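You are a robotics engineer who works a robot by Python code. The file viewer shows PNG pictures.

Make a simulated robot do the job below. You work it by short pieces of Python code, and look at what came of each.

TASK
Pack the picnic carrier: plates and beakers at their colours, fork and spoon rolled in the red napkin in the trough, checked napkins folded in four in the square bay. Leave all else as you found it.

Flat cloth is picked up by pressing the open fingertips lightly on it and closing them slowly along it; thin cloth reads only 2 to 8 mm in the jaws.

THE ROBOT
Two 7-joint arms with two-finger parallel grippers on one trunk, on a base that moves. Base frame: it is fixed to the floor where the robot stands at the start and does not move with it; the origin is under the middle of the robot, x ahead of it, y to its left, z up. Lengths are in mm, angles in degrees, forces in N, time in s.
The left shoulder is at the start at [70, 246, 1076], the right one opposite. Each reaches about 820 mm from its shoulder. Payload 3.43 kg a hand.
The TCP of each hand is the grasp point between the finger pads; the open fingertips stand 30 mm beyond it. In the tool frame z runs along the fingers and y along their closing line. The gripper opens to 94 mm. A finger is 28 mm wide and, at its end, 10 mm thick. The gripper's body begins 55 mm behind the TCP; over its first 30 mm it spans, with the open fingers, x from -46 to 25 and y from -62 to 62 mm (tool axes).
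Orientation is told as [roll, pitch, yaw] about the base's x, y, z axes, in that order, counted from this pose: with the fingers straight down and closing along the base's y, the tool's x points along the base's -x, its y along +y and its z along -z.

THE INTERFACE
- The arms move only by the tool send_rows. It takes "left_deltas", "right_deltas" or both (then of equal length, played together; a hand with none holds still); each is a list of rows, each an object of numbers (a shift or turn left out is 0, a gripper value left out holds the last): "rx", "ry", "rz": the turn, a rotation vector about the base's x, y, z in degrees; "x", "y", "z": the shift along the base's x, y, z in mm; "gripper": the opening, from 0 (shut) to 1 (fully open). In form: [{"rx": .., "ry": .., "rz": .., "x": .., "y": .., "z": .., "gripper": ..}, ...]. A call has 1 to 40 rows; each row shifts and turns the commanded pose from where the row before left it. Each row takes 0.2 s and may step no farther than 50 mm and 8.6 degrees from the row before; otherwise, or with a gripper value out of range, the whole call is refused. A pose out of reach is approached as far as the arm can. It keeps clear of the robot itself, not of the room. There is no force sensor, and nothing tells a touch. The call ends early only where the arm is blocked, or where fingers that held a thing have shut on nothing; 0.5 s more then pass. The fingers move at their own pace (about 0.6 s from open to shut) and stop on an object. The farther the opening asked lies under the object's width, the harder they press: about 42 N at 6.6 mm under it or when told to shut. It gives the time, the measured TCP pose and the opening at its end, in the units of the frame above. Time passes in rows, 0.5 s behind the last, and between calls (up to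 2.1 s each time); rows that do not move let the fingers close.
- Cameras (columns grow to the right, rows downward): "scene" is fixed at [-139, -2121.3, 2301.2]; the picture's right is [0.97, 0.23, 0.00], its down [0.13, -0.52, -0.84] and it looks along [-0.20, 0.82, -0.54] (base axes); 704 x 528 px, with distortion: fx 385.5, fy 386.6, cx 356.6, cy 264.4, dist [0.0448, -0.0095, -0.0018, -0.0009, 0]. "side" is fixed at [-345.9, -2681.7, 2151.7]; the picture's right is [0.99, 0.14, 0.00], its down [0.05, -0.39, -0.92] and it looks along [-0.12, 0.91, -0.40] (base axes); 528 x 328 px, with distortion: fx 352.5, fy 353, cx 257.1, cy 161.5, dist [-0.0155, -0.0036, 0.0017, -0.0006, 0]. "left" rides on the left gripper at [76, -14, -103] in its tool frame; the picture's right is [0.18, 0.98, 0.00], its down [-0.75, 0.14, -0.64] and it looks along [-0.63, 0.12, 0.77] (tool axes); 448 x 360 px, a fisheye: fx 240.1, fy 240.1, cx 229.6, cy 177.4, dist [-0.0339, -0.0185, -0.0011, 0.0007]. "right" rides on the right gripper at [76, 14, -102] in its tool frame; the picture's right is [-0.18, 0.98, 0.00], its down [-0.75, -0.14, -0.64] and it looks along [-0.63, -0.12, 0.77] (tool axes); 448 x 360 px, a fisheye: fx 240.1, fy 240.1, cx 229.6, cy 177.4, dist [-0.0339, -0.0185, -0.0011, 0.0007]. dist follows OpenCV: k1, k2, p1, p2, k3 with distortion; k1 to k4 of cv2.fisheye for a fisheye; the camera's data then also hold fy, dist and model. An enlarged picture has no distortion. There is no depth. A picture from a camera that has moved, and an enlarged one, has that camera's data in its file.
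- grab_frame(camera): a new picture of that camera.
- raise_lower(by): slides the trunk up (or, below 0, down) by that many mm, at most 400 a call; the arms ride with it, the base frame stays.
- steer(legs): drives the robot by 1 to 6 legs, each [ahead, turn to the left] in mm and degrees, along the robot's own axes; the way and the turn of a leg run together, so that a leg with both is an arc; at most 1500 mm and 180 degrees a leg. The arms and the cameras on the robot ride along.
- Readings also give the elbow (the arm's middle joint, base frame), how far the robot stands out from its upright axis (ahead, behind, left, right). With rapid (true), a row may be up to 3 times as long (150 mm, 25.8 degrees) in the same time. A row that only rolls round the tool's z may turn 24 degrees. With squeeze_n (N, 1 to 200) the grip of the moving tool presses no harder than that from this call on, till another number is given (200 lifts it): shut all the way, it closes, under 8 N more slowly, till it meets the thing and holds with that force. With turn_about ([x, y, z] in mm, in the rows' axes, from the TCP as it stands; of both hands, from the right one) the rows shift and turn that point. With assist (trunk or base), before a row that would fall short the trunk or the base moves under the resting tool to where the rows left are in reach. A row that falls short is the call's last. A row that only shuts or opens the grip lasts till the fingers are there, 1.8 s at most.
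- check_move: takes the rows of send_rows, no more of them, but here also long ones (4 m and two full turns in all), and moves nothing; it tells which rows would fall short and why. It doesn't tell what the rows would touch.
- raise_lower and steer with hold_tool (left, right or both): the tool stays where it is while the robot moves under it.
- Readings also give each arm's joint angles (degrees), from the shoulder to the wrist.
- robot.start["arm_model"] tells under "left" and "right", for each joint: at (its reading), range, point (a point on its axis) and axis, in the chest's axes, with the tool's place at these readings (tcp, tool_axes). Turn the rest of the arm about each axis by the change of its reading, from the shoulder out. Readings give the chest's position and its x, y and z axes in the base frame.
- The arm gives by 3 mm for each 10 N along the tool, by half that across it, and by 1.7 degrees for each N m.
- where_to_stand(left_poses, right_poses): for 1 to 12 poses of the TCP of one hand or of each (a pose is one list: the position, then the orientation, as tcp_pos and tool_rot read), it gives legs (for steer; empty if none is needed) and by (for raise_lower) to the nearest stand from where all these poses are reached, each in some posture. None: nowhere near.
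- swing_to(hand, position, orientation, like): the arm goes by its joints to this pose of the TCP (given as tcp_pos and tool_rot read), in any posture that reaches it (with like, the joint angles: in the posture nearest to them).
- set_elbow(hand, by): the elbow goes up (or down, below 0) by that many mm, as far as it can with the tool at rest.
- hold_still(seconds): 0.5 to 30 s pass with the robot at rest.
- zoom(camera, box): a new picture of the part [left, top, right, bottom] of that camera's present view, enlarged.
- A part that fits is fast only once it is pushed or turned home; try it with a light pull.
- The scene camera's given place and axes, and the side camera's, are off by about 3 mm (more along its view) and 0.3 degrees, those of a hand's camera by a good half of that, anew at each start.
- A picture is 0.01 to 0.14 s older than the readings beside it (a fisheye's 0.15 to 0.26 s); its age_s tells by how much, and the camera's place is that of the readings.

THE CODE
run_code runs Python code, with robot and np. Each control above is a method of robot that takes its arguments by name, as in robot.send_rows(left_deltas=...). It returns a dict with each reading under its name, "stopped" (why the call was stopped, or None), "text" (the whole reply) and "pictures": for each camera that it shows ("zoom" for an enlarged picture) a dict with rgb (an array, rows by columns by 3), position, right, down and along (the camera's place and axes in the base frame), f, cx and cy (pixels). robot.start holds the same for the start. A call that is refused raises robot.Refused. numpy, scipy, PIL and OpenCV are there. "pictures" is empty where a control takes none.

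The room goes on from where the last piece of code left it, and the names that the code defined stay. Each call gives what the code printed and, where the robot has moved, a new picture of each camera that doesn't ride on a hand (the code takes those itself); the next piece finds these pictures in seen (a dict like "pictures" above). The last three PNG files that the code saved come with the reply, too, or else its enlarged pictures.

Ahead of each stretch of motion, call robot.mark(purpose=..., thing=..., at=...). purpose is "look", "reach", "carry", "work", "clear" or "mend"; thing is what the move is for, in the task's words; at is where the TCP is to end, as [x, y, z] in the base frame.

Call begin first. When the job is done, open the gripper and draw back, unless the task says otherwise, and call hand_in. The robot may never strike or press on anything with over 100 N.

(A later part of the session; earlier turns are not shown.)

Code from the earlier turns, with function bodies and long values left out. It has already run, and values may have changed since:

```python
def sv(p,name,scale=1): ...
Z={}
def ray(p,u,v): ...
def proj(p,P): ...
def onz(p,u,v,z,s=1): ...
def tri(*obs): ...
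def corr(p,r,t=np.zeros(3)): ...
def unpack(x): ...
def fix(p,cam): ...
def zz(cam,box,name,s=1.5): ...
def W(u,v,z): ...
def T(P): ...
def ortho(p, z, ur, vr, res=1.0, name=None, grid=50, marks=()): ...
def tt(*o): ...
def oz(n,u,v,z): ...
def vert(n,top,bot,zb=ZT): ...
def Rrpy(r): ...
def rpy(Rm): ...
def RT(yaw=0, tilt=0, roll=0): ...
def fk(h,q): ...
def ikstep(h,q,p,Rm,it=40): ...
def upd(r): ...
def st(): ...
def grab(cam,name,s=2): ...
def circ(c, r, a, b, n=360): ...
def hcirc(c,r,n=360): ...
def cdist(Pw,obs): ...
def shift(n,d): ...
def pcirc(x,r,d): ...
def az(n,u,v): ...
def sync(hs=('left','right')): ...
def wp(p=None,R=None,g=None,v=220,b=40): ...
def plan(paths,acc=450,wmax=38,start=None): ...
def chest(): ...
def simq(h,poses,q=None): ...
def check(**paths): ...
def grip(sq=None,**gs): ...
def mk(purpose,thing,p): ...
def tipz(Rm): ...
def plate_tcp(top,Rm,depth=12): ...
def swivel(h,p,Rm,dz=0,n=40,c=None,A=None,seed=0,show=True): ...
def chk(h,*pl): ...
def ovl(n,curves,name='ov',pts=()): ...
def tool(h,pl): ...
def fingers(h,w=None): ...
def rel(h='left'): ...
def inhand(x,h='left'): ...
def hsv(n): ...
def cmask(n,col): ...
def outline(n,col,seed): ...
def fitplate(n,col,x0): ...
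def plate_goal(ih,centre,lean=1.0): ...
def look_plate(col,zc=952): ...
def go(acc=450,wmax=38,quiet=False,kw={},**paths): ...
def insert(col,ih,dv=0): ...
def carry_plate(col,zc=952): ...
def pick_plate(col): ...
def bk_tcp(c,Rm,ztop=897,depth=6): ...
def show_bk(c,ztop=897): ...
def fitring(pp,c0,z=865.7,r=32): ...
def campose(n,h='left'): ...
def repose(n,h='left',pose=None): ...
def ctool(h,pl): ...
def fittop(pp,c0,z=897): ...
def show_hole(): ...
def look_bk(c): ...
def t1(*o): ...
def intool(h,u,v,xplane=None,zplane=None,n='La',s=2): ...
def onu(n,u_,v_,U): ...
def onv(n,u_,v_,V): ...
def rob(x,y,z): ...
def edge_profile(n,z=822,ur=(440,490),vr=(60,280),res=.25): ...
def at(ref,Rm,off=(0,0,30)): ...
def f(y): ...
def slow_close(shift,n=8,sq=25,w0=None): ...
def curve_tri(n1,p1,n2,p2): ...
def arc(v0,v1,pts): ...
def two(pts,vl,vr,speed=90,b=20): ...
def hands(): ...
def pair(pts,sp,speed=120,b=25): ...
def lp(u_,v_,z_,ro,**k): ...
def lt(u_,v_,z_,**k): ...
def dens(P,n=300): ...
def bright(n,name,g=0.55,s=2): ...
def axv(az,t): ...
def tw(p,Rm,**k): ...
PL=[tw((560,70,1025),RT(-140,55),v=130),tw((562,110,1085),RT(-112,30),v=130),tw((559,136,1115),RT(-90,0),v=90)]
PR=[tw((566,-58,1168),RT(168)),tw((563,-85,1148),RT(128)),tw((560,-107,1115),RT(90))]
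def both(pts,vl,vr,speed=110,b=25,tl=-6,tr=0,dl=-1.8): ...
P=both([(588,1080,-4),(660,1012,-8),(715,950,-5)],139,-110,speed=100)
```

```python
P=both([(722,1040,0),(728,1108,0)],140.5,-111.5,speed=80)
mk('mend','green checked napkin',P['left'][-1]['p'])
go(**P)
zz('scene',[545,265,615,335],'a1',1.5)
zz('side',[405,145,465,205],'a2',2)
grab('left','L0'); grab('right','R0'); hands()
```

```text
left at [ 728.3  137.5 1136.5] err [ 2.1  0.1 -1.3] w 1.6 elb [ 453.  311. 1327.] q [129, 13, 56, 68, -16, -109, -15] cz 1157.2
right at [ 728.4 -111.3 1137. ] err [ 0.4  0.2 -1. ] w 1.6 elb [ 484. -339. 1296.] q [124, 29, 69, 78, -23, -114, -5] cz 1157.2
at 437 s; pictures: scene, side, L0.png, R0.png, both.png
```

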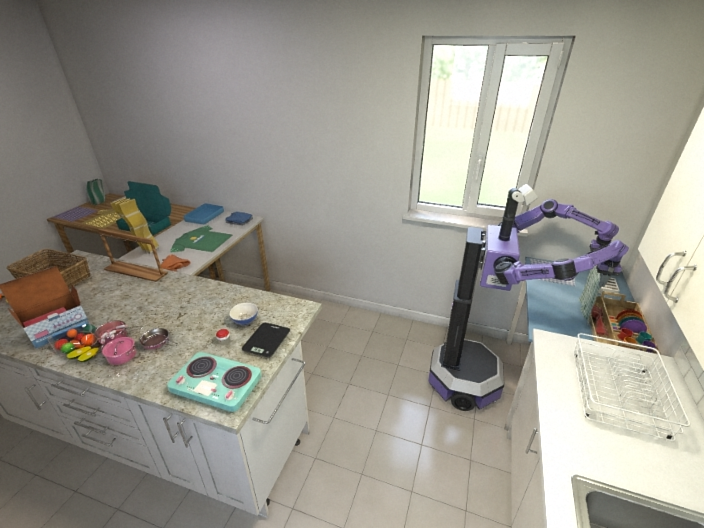

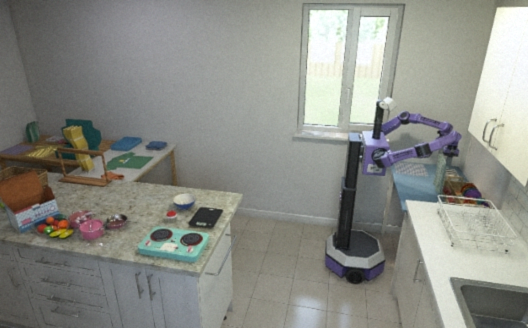

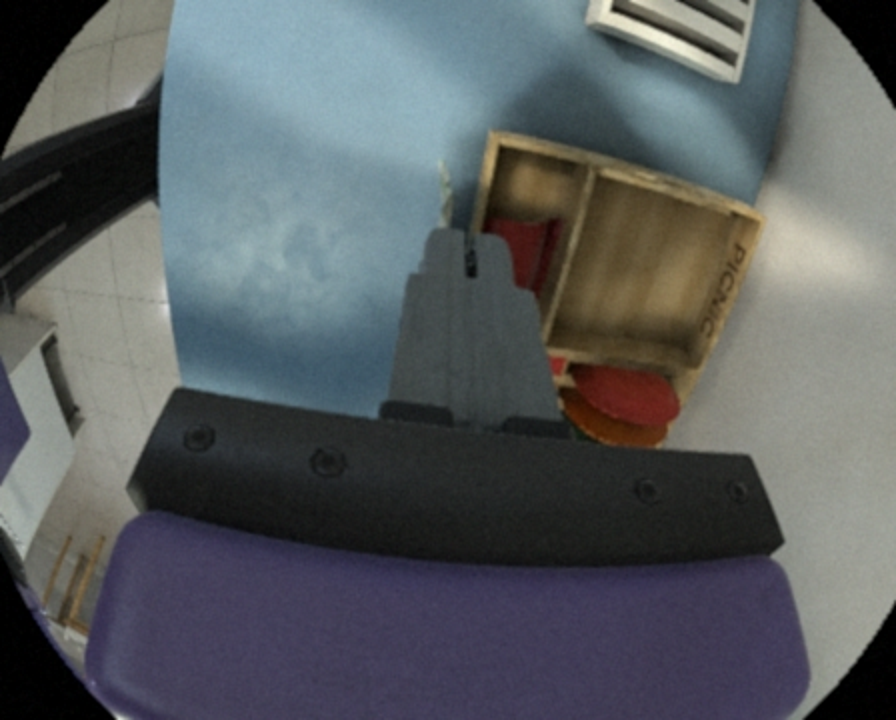

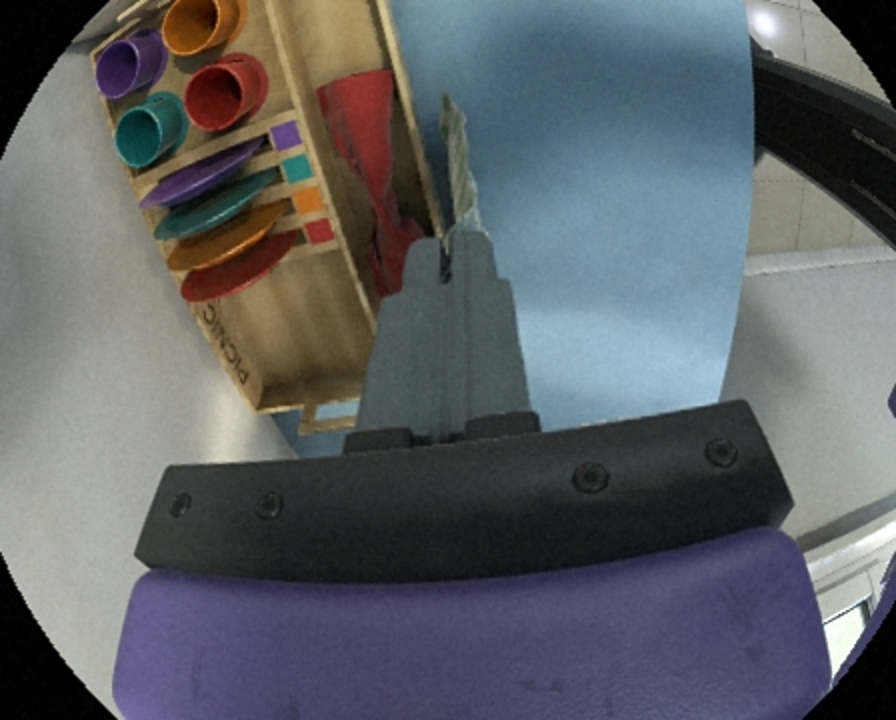

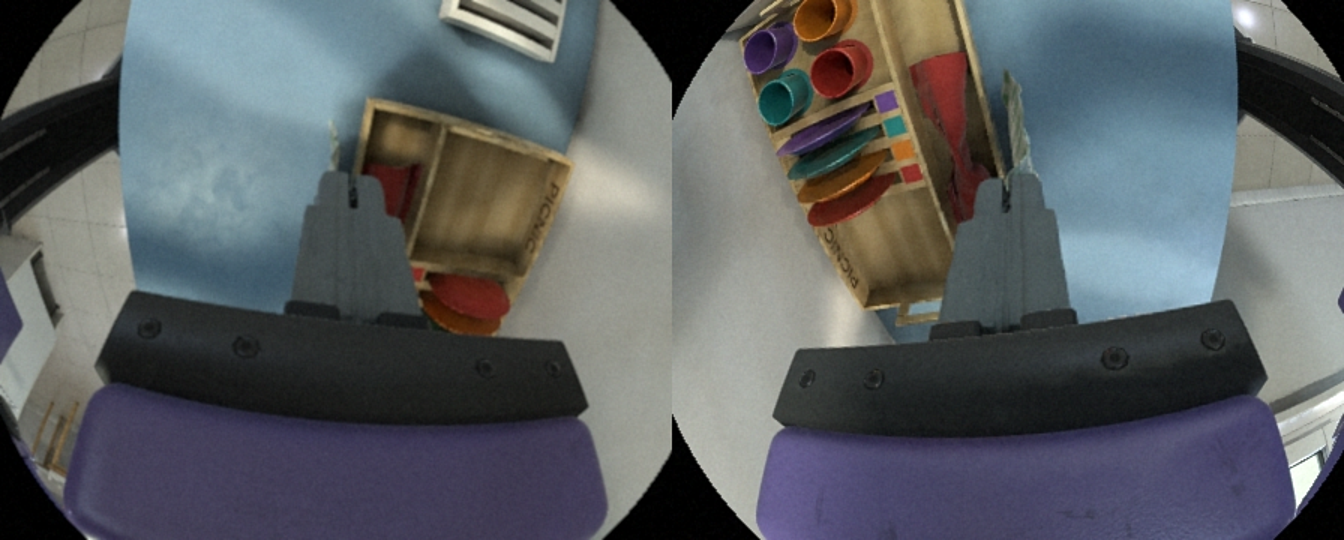

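```python
zz('scene',[572,275,612,330],'a1',1.5)
zz('side',[422,158,460,205],'a2',2)
zz('right',[205,35,260,125],'rb',2)
```

```text
at 437 s; pictures: a1.png, a2.png, rb.png
```

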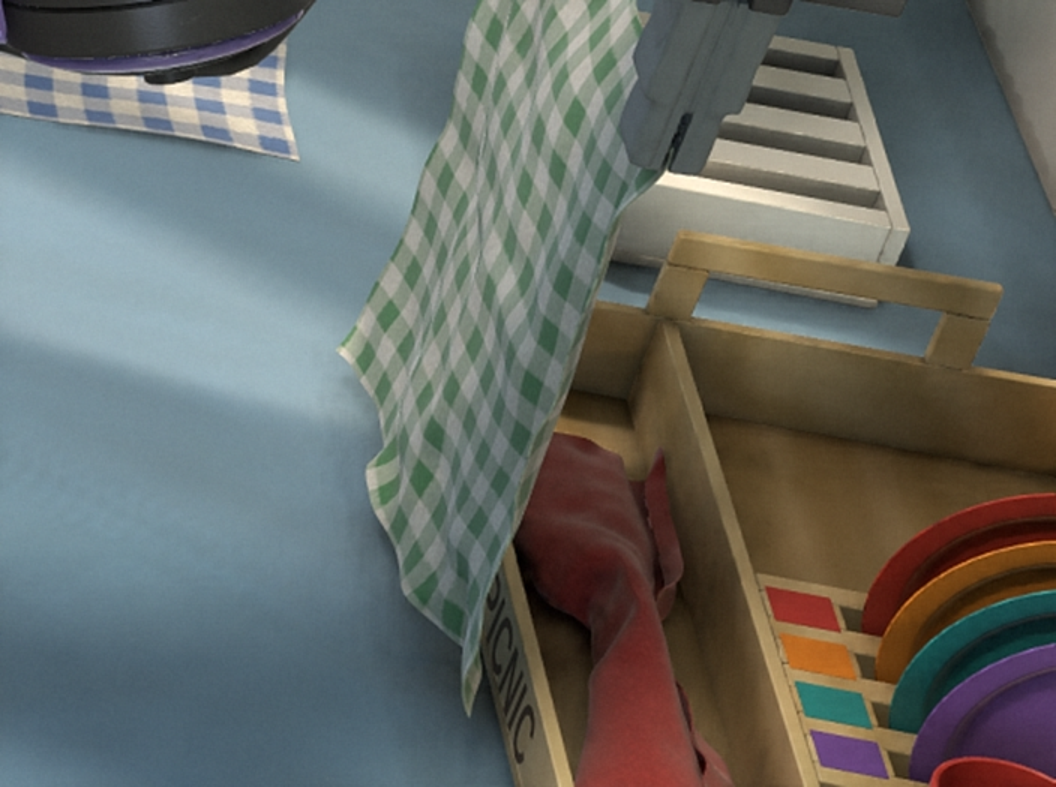

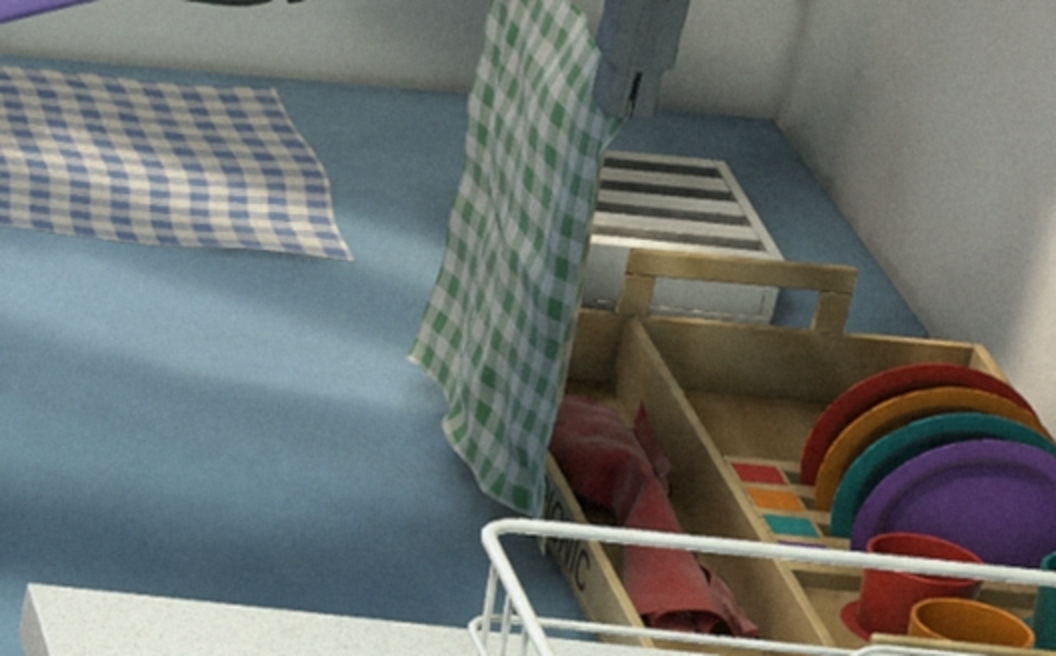

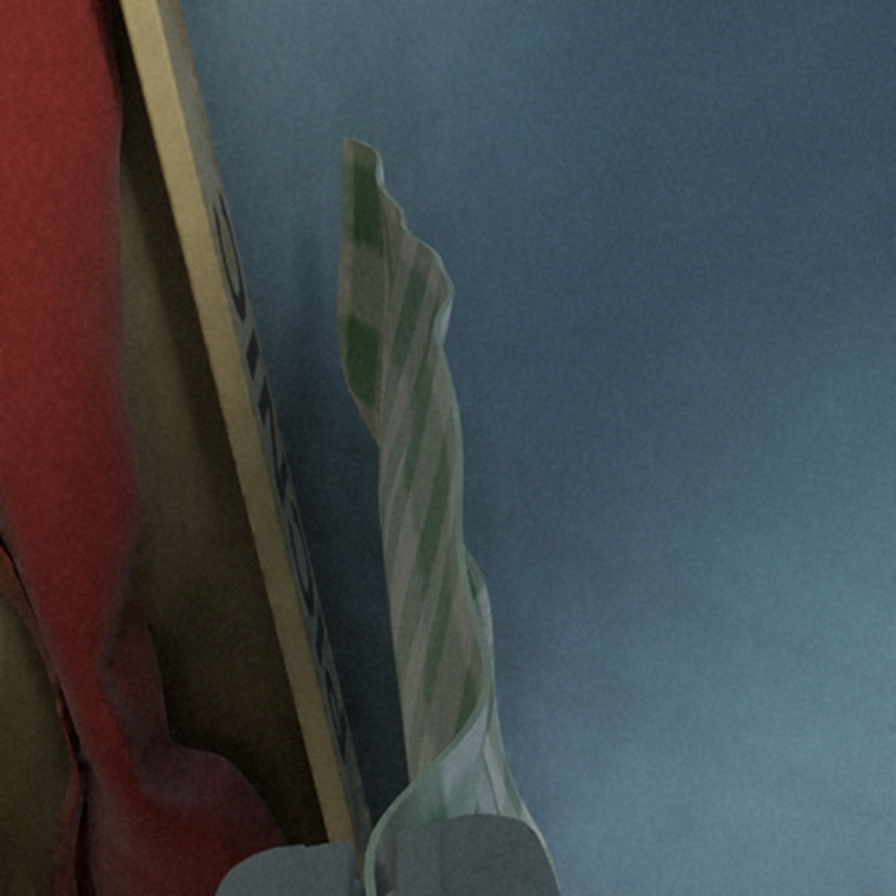

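```python
print('B4',tt(('a1',468,716),('rb',346,138)), 'B3',tt(('a1',337,350),('L0',442,162)),onv('a1',337,350,140))
P=both([(722,1091,0),(650,1068,4),(580,1012,5),(527,950,2)],140.5,-111.5,speed=95,b=15)
check(**P)
```

```text
B4 (array([ 733., -136.,  860.]), [3.0, 3.0]) B3 (array([720., 127., 845.]), [2.9, 2.9]) [720.3 140.  836.9]
left rows 16 qmin [ 130.   14.   50.   71.  -46. -108.  -15.] qmax [140.  30.  56. 129. -17. -74.   6.] err 0.1 elbow v 316.0 390.0 z 1327.0
right rows 16 qmin [ 122.   30.   62.   80.  -54. -113.   -5.] qmax [128.  49.  69. 135. -25. -88.  18.] err 0.1 elbow v -428.0 -344.0 z 1256.0
every row is in reach
at 437 s; pictures: scene, side
```

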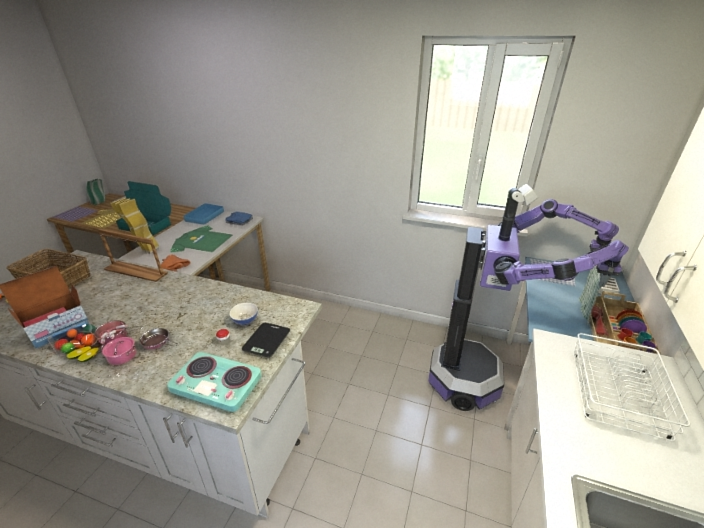

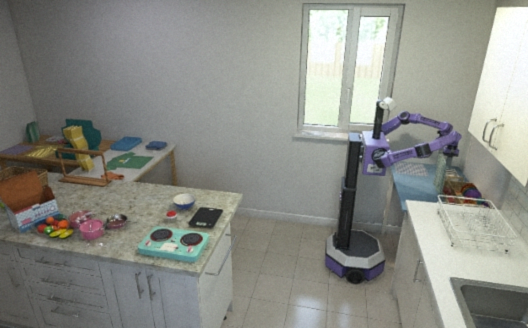

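```python
P=both([(720,1088,0),(648,1063,4),(580,1010,5),(527,950,2)],140.5,-111.5,speed=110,b=15)
mk('work','green checked napkin',P['left'][-1]['p'])
go(**P)
grab('left','L0'); grab('right','R0'); hands()
zz('scene',[530,270,605,335],'a1',1.5)
zz('side',[395,155,455,205],'a2',2)
```

```text
left at [525.6 137.9 978.9] err [ 1.5  0.5 -0.9] w 1.6 elb [ 413.  391. 1332.] q [136, 30, 50, 129, -46, -75, 7] cz 1156.4
right at [ 526.  -111.   978.8] err [ 0.   0.5 -1.2] w 1.6 elb [ 446. -425. 1259.] q [123, 49, 61, 135, -53, -87, 18] cz 1156.4
at 441 s; pictures: scene, side, both.png, a1.png, a2.png
```

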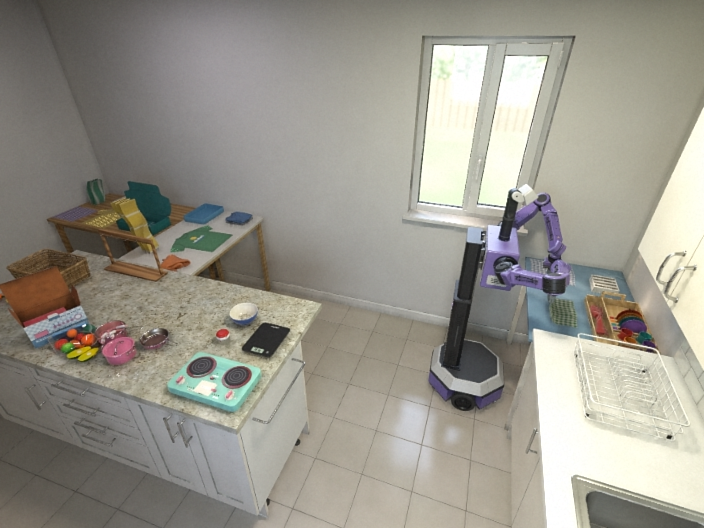

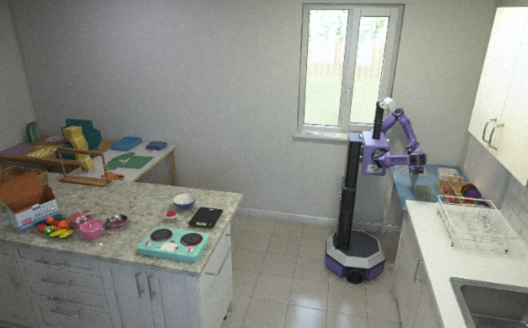

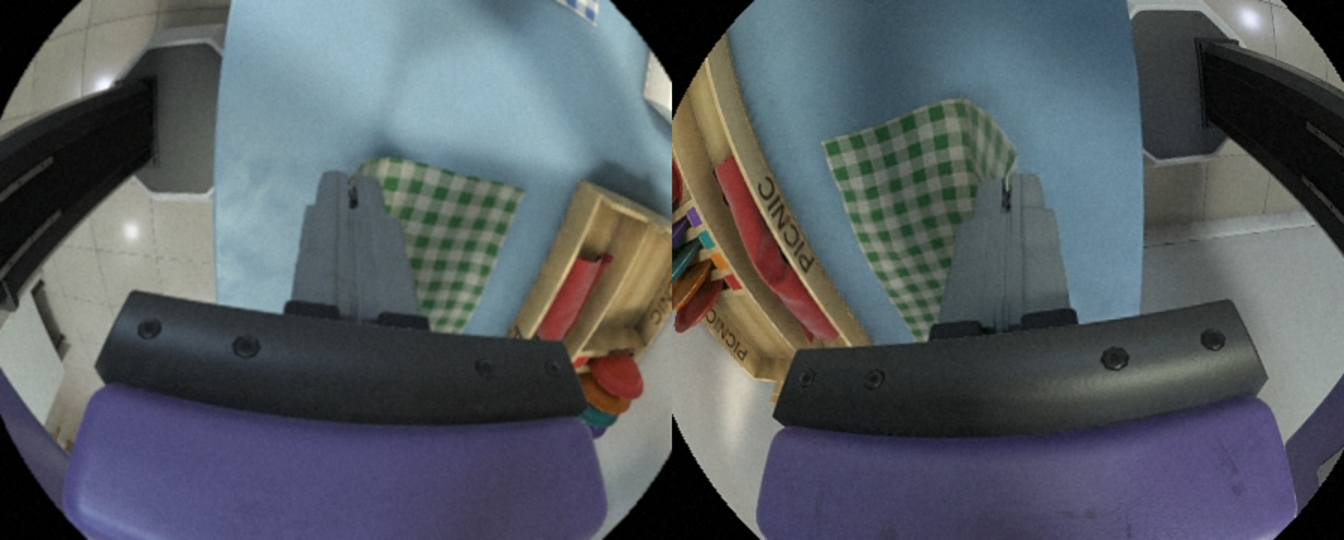

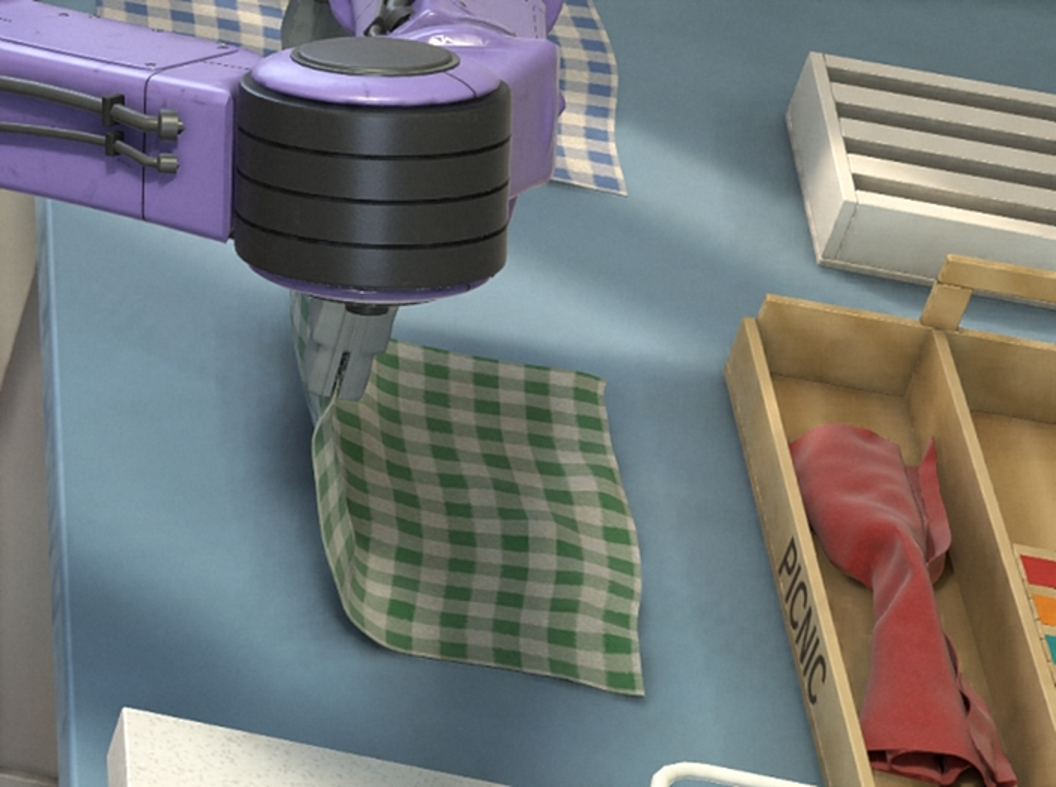

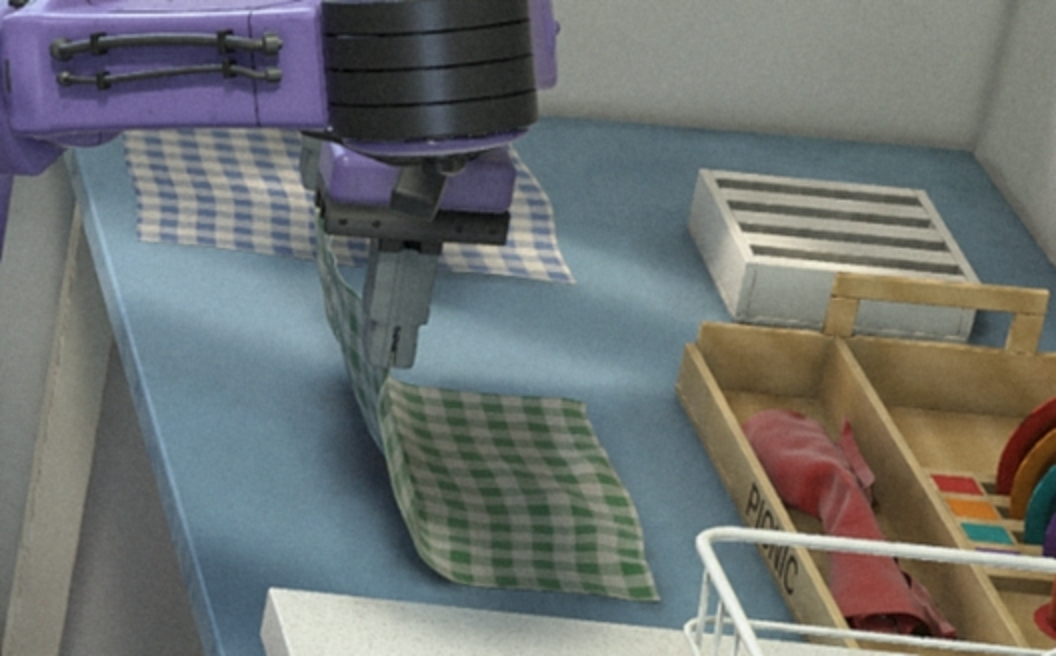

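```python
print('B3',oz('a1',606,381,821),oz('L0',524*896/672,190*720/540,821),'B4',oz('a1',643,694,821),oz('R0',(822-672)*896/672,143*720/540,821))
ortho(Z['a1'],821,(500,740),(-170,180),0.4,'o1',50)
```

```text
B3 [699.2 132.  821. ] [700.7 131.5 821. ] B4 [ 689.2 -124.5  821. ] [ 696.8 -135.   821. ]
at 441 s; pictures: o1.png
```

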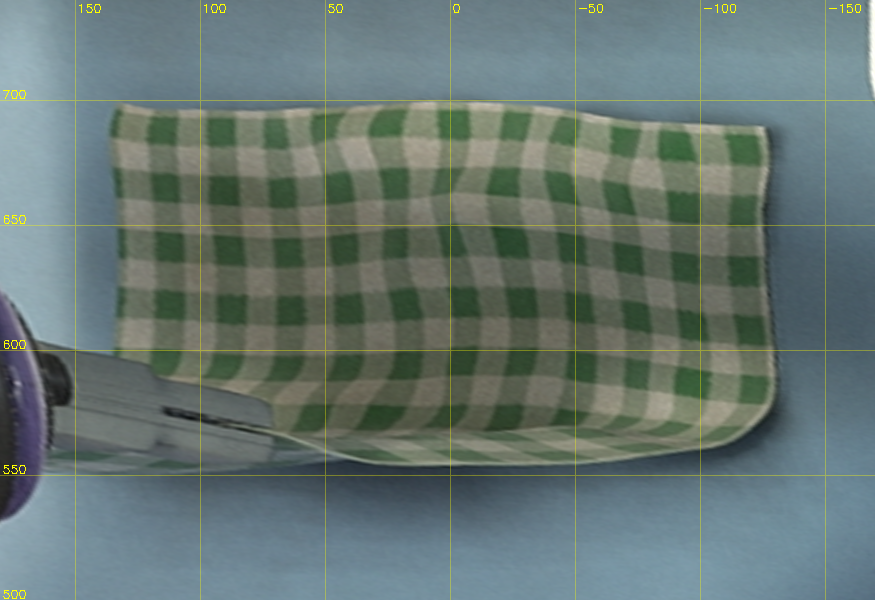

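```python
def both2(pts,speed=100,b=25,tl=-6,tr=0):
    "pts: (uL,vL,uR,vR,z,roll)"
    L_=[];R_=[]
    for ul,vl,ur,vr,z_,ro in pts:
        a,c=RT(-90,tl,ro),RT(90,tr,-ro)
        L_.append(tw((ul-1.6,vl,z_),a,v=speed,b=b)); R_.append(tw((ur,vr,z_),c,v=speed,b=b))
    return dict(left=L_,right=R_)
P=both2([(575,137,572,-114,938,-10),(630,134,624,-117,908,-20),(672,131,662,-120,866,-28),(686,130,675,-120.5,840,-30)])
check(**P)
```

```text
left rows 12 qmin [  93.   -0.   49.   43.  -44. -116.  -20.] qmax [135.  29.  51. 126.  -7. -76.   5.] err 0.0 elbow v 250.0 388.0 z 1151.0
right rows 12 qmin [  93.   22.   60.   64.  -51. -109.  -18.] qmax [122.  49.  61. 132. -20. -88.  15.] err 0.0 elbow v -424.0 -304.0 z 1158.0
every row is in reach
at 441 s; pictures: scene, side
```

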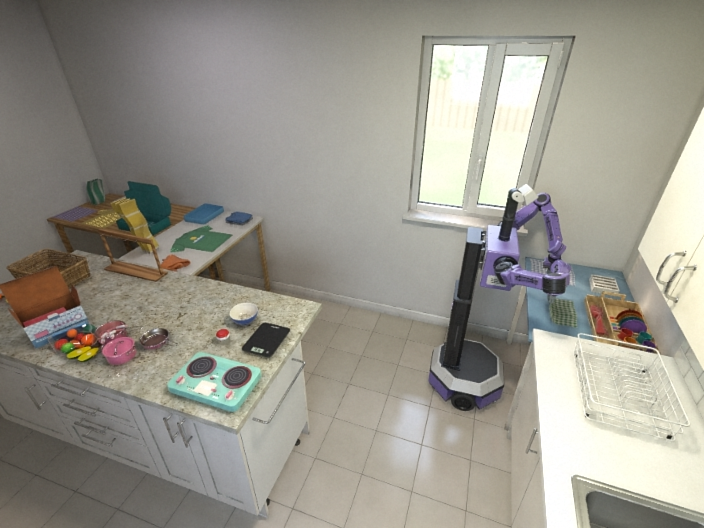

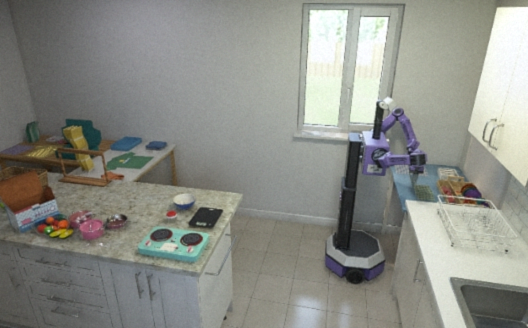

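```python
P=both2([(575,137,572,-114,938,-10),(630,134,624,-117,908,-19),(672,131,662,-120,866,-26),(686,130,675,-120.5,840,-28)])
mk('work','green checked napkin',P['left'][-1]['p'])
go(**P)
zz('scene',[545,285,600,330],'a1',1.5)
zz('left',[110,70,300,220],'lb',2)
zz('right',[160,60,350,220],'rb',2)
```

```text
left at [699.6 126.8 865.6] err [ 1.1 -0.4 -0.7] w 1.6 elb [ 515.  257. 1160.] q [94, 1, 49, 47, -10, -112, -22] cz 1156.8
right at [ 688.9 -120.7  865.5] err [-0.2 -0.2 -1. ] w 1.6 elb [ 532. -311. 1161.] q [94, 24, 61, 68, -23, -106, -18] cz 1156.8
at 444 s; pictures: scene, side, a1.png, lb.png, rb.png
```

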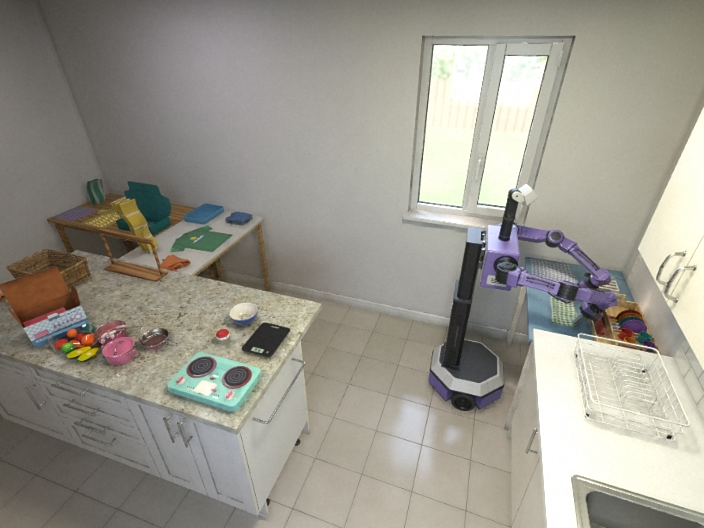

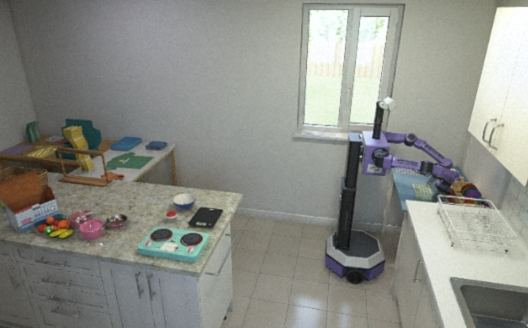

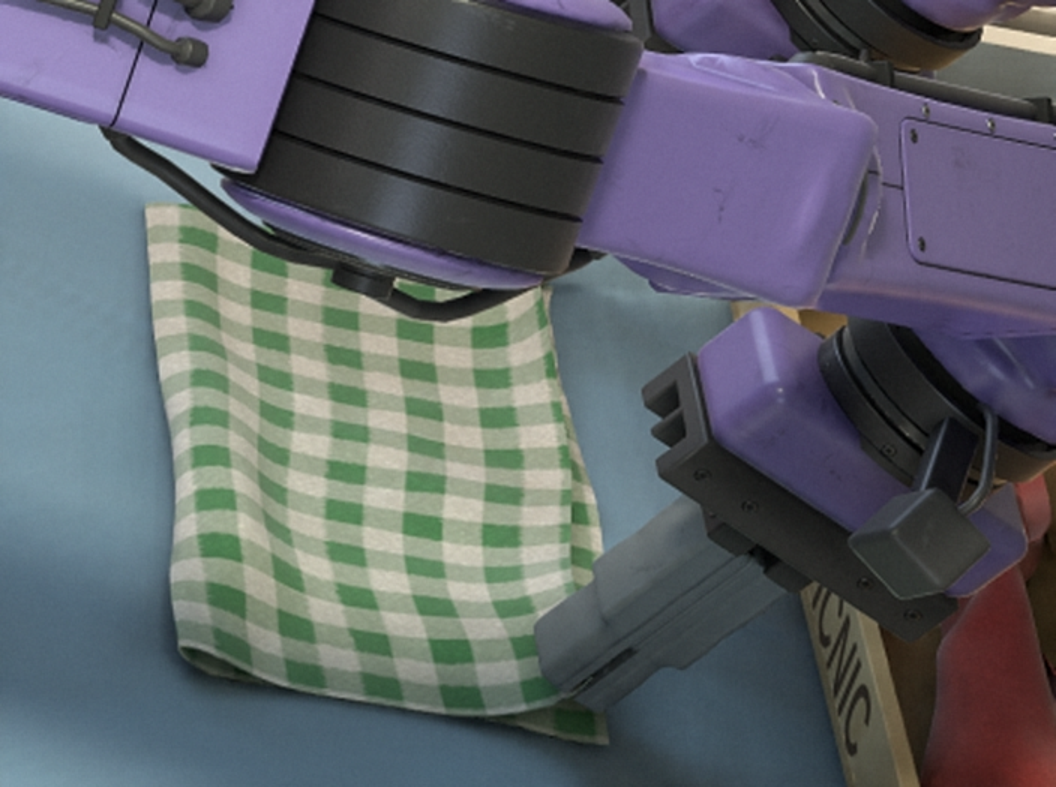

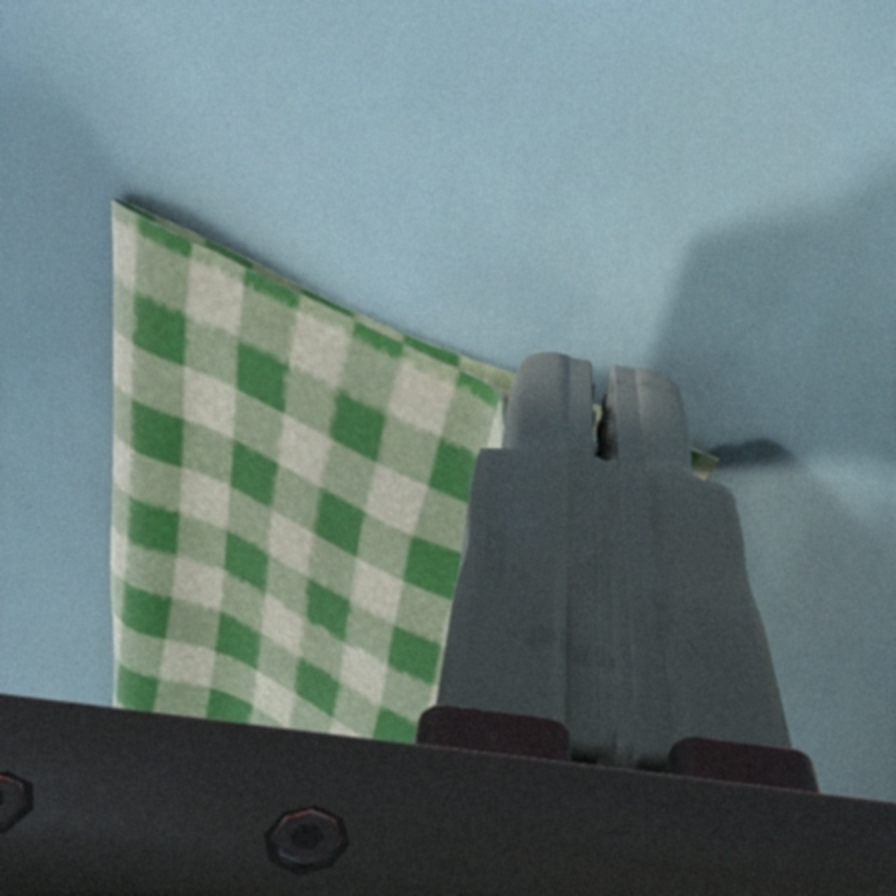

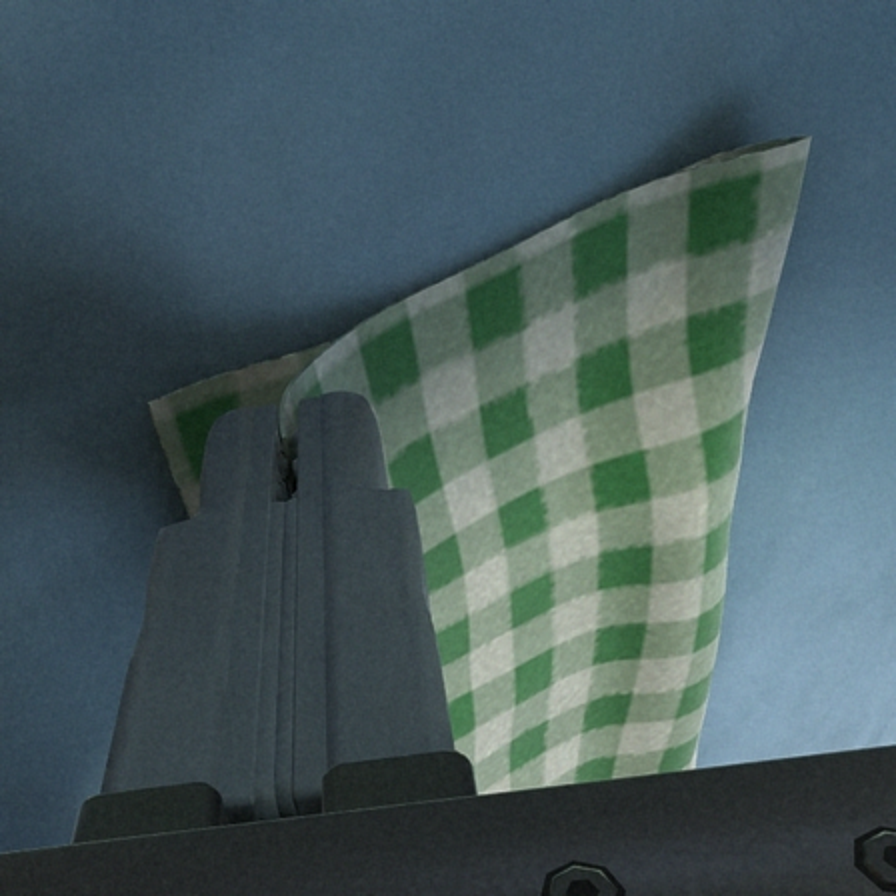

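```python
def ring(c,ang,sp,z,tilt,roll=0,g=None,**k):
    "hands on a line through c; ang=0: side by side (left at +v); ang=90: left near, right far"
    a=np.radians(ang); e=np.array([-np.sin(a),np.cos(a)])
    Ra,Rb=RT(-90+ang,tilt,roll),RT(90+ang,tilt,-roll)
    pl=np.r_[np.array(c)+e*sp/2,z]; pr=np.r_[np.array(c)-e*sp/2,z]
    return wp(at(pl+[-1.5,0,0],Ra),Ra,g,**k),wp(at(pr,Rb),Rb,g,**k)
def rings(lst): return dict(left=[x[0] for x in lst],right=[x[1] for x in lst])
rel_=both2([(690,130,679,-120.5,836,-28)],speed=40,b=0)
out=both2([(704,130,693,-120.5,872,-22)],speed=100)
for sp,tl in ((100,8),(100,6),(100,4),(96,8)):
    R_=rings([ring((640,2),40,190,905,4,g=40),ring((632,1),90,sp,880,tl,g=50),ring((632,1),90,sp,822,tl,g=50)])
    P={h:rel_[h]+out[h]+R_[h] for h in ('left','right')}
    print(sp,tl); check(**P)
```

```text
100 8
left rows 18 qmin [  93.  -21.   34.   45.  -39. -112.  -22.] qmax [140.  15.  49. 114.  -9. -30.  80.] err 0.2 elbow v 151.0 323.0 z 1155.0
right rows 18 qmin [  84.   16.   61.   65.  -56. -107.  -90.] qmax [100.  30.  79.  88. -23. -93. -17.] err 0.2 elbow v -343.0 -274.0 z 1123.0
every row is in reach
100 6
left rows 18 qmin [  93.  -19.   35.   45.  -39. -112.  -22.] qmax [139.  15.  49. 114.  -9. -32.  77.] err 0.2 elbow v 158.0 323.0 z 1155.0
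right rows 18 qmin [  85.   17.   61.   65.  -58. -107.  -89.] qmax [100.  31.  79.  88. -23. -92. -17.] err 0.2 elbow v -343.0 -278.0 z 1125.0
every row is in reach
100 4
left rows 18 qmin [  93.  -18.   35.   45.  -38. -112.  -22.] qmax [138.  15.  49. 114.  -9. -35.  75.] err 0.2 elbow v 164.0 323.0 z 1155.0
right rows 18 qmin [  85.   18.   61.   65.  -61. -107.  -88.] qmax [100.  31.  78.  89. -23. -92. -17.] err 0.2 elbow v -343.0 -282.0 z 1127.0
every row is in reach
96 8
left rows 18 qmin [  93.  -21.   34.   45.  -39. -112.  -22.] qmax [140.  15.  49. 114.  -9. -30.  79.] err 0.2 elbow v 152.0 323.0 z 1155.0
right rows 18 qmin [  84.   17.   61.   65.  -56. -107.  -90.] qmax [100.  31.  79.  88. -23. -93. -17.] err 0.2 elbow v -343.0 -275.0 z 1123.0
every row is in reach
at 444 s; pictures: scene, side
```

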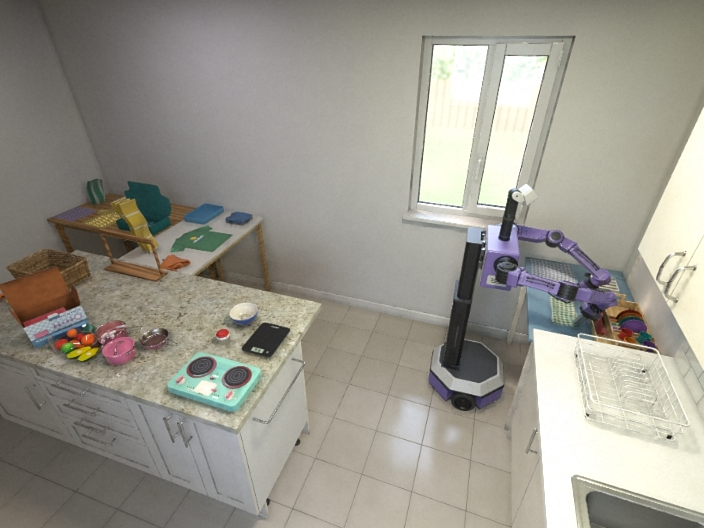

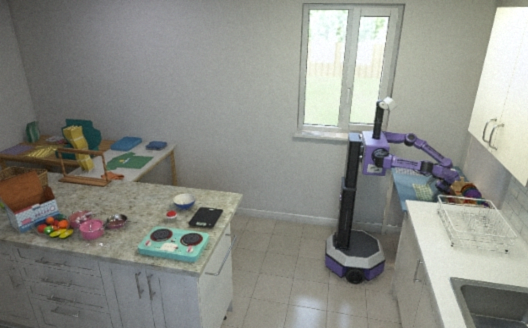

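```python
for ang,sp,tl in ((90,100,2),(90,100,0),(90,80,0),(-90,100,7),(-90,100,3),(-90,100,0)):
    R_=rings([ring((640,2),ang*4/9,190,905,4,g=40),ring((632,1),ang,sp,880,tl,g=50),ring((632,1),ang,sp,822,tl,g=50)])
    P={h:rel_[h]+out[h]+R_[h] for h in ('left','right')}
    print(ang,sp,tl); check(**P)
```

```text
90 100 2
left rows 18 qmin [  93.  -17.   35.   45.  -38. -112.  -22.] qmax [137.  15.  49. 113.  -9. -38.  73.] err 0.2 elbow v 170.0 323.0 z 1155.0
right rows 18 qmin [  86.   19.   61.   65.  -63. -107.  -87.] qmax [100.  31.  78.  89. -23. -91. -17.] err 0.2 elbow v -343.0 -285.0 z 1129.0
every row is in reach
90 100 0
left rows 18 qmin [  93.  -16.   35.   45.  -38. -112.  -22.] qmax [136.  15.  49. 113.  -9. -40.  71.] err 0.2 elbow v 176.0 323.0 z 1155.0
right rows 18 qmin [  86.   19.   61.   65.  -66. -107.  -85.] qmax [100.  31.  78.  89. -23. -89. -17.] err 0.2 elbow v -343.0 -288.0 z 1131.0
every row is in reach
90 80 0
left rows 18 qmin [  93.  -15.   35.   45.  -38. -112.  -22.] qmax [135.  15.  49. 113.  -9. -42.  70.] err 0.2 elbow v 178.0 323.0 z 1155.0
right rows 18 qmin [  86.   20.   61.   65.  -66. -107.  -84.] qmax [100.  31.  77.  90. -23. -89. -17.] err 0.2 elbow v -343.0 -292.0 z 1132.0
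left hand would fall short: row 16 (row 16: the arm would meet the other arm; short by 14.0 mm and 3.0 degrees; another posture of the arm reaches the last pose; with assist the robot looks for a place from which the rows are in reach)
right hand would fall short: row 16 (row 16: the arm would meet the other arm; short by 18.0 mm and 4.0 degrees; another posture of the arm reaches the last pose; with assist the robot looks for a place from which the rows are in reach)
-90 100 7
left rows 18 qmin [  90.    0.   49.   45.  -48. -112.  -98.] qmax [107.  14.  69.  79.  -9. -84. -22.] err 0.1 elbow v 253.0 318.0 z 1148.0
right rows 18 qmin [  93.    6.   43.   65.  -67. -107.  -18.] qmax [125.  36.  61. 121. -23. -50. 108.] err 0.1 elbow v -374.0 -232.0 z 1158.0
every row is in reach
-90 100 3
left rows 18 qmin [  92.    0.   49.   45.  -53. -112.  -96.] qmax [107.  14.  68.  79.  -9. -83. -22.] err 0.2 elbow v 253.0 318.0 z 1155.0
right rows 18 qmin [  93.    7.   44.   65.  -60. -107.  -18.] qmax [124.  36.  61. 121. -23. -52. 101.] err 0.1 elbow v -374.0 -237.0 z 1158.0
every row is in reach
-90 100 0
left rows 18 qmin [  93.    0.   49.   45.  -57. -112.  -94.] qmax [107.  14.  68.  80.  -9. -81. -22.] err 0.2 elbow v 253.0 318.0 z 1155.0
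right rows 18 qmin [  93.    8.   45.   65.  -57. -107.  -18.] qmax [123.  36.  61. 120. -23. -54.  96.] err 0.1 elbow v -374.0 -241.0 z 1158.0
every row is in reach
at 444 s; pictures: scene, side
```

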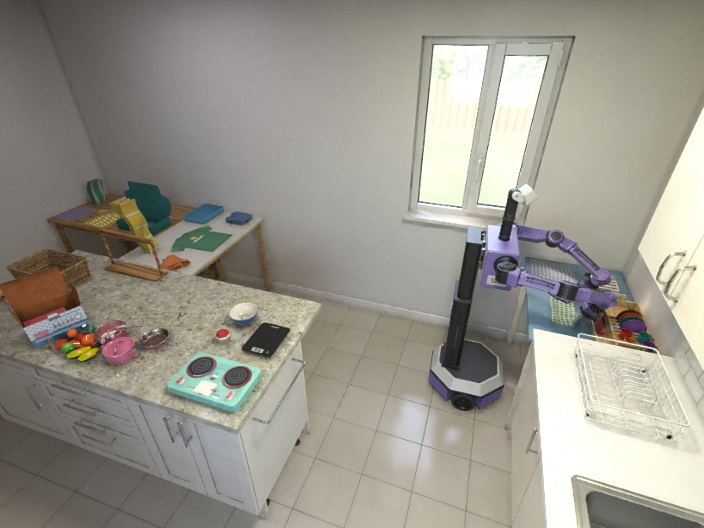

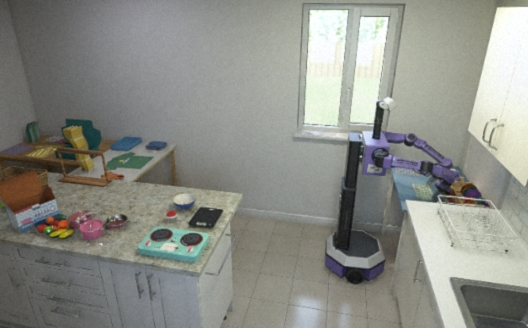

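```python
pre=rings([ring((645,2),-40,190,905,4,g=40),ring((632,1),-90,100,880,3,g=50)])
dn=rings([ring((632,1),-90,100,822,3,g=50)])
carry=rings([ring((632,1),-90,100,965,4,g=0),ring((690,35),-45,100,1005,5,10),ring((800,70),0,100,1015,5,30),ring((930,70),0,100,1010,5,50),ring((1000,70),0,100,1000,5,55),ring((1000,70),0,100,952,5,55),ring((965,70),0,100,937,5,48),ring((925,70),0,100,900,5,40),ring((890,70),0,100,862,5,33)])
P={h:rel_[h]+out[h]+pre[h]+dn[h]+carry[h] for h in ('left','right')}
check(**P)
```

```text
left rows 42 qmin [  93.    0.   48.   38.  -89. -112.  -95.] qmax [124.  25.  72.  90.  -9. -32.  -9.] err 0.2 elbow v 253.0 368.0 z 1155.0
right rows 42 qmin [  90.   -7.   45.   27. -101. -107.  -18.] qmax [132.  36.  68. 120. -23. -44. 100.] err 0.1 elbow v -373.0 -159.0 z 1145.0
every row is in reach
at 444 s; pictures: scene, side
```

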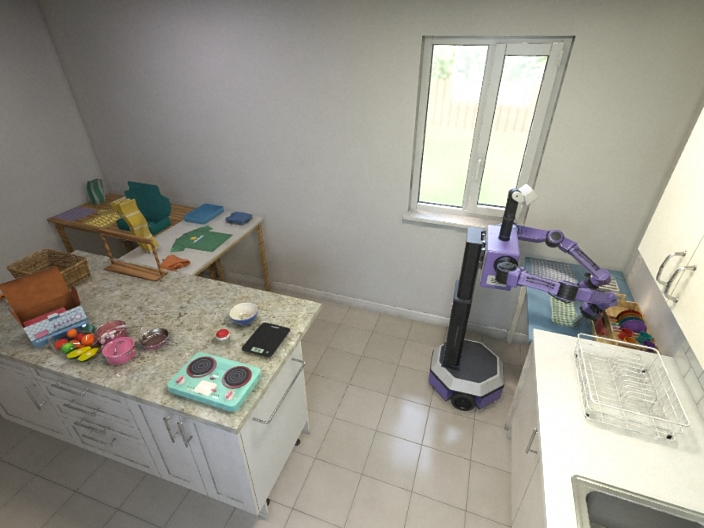

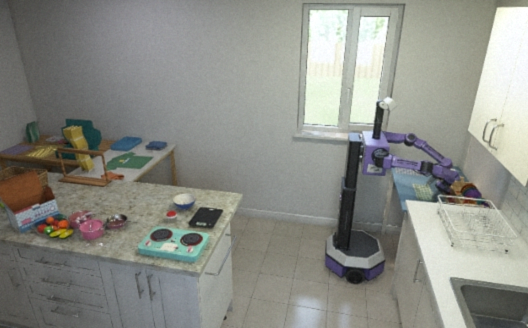

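```python
mk('work','green checked napkin',rel_['left'][-1]['p'])
go(**rel_,quiet=True)
mk('clear','green checked napkin',out['left'][-1]['p'])
grip(left=15,right=15)
out=both2([(703,130,692,-120.5,852,-27),(700,126,680,-116,893,-14)],speed=90,b=12)
for h in out: out[h][-1]['g']=30
go(**out)
zz('scene',[545,285,600,330],'a1',1.5)
zz('left',[110,70,300,220],'lb',2)
zz('right',[160,60,350,220],'rb',2)
```

```text
left width 14.4 at [704.5 127.1 861.1] None
right width 14.7 at [ 693.1 -120.3  861.9] None
left at [707.4 122.9 920.9] err [ 1.8 -0.1 -1. ] w 30.4 elb [ 504.  293. 1226.] q [108, 8, 51, 67, -23, -96, -20] cz 1156.5
right at [ 687.5 -115.7  921.5] err [ 0.2  0.3 -0.6] w 30.4 elb [ 514. -349. 1208.] q [104, 31, 62, 86, -35, -96, -12] cz 1156.5
at 447 s; pictures: scene, side, a1.png, lb.png, rb.png
```

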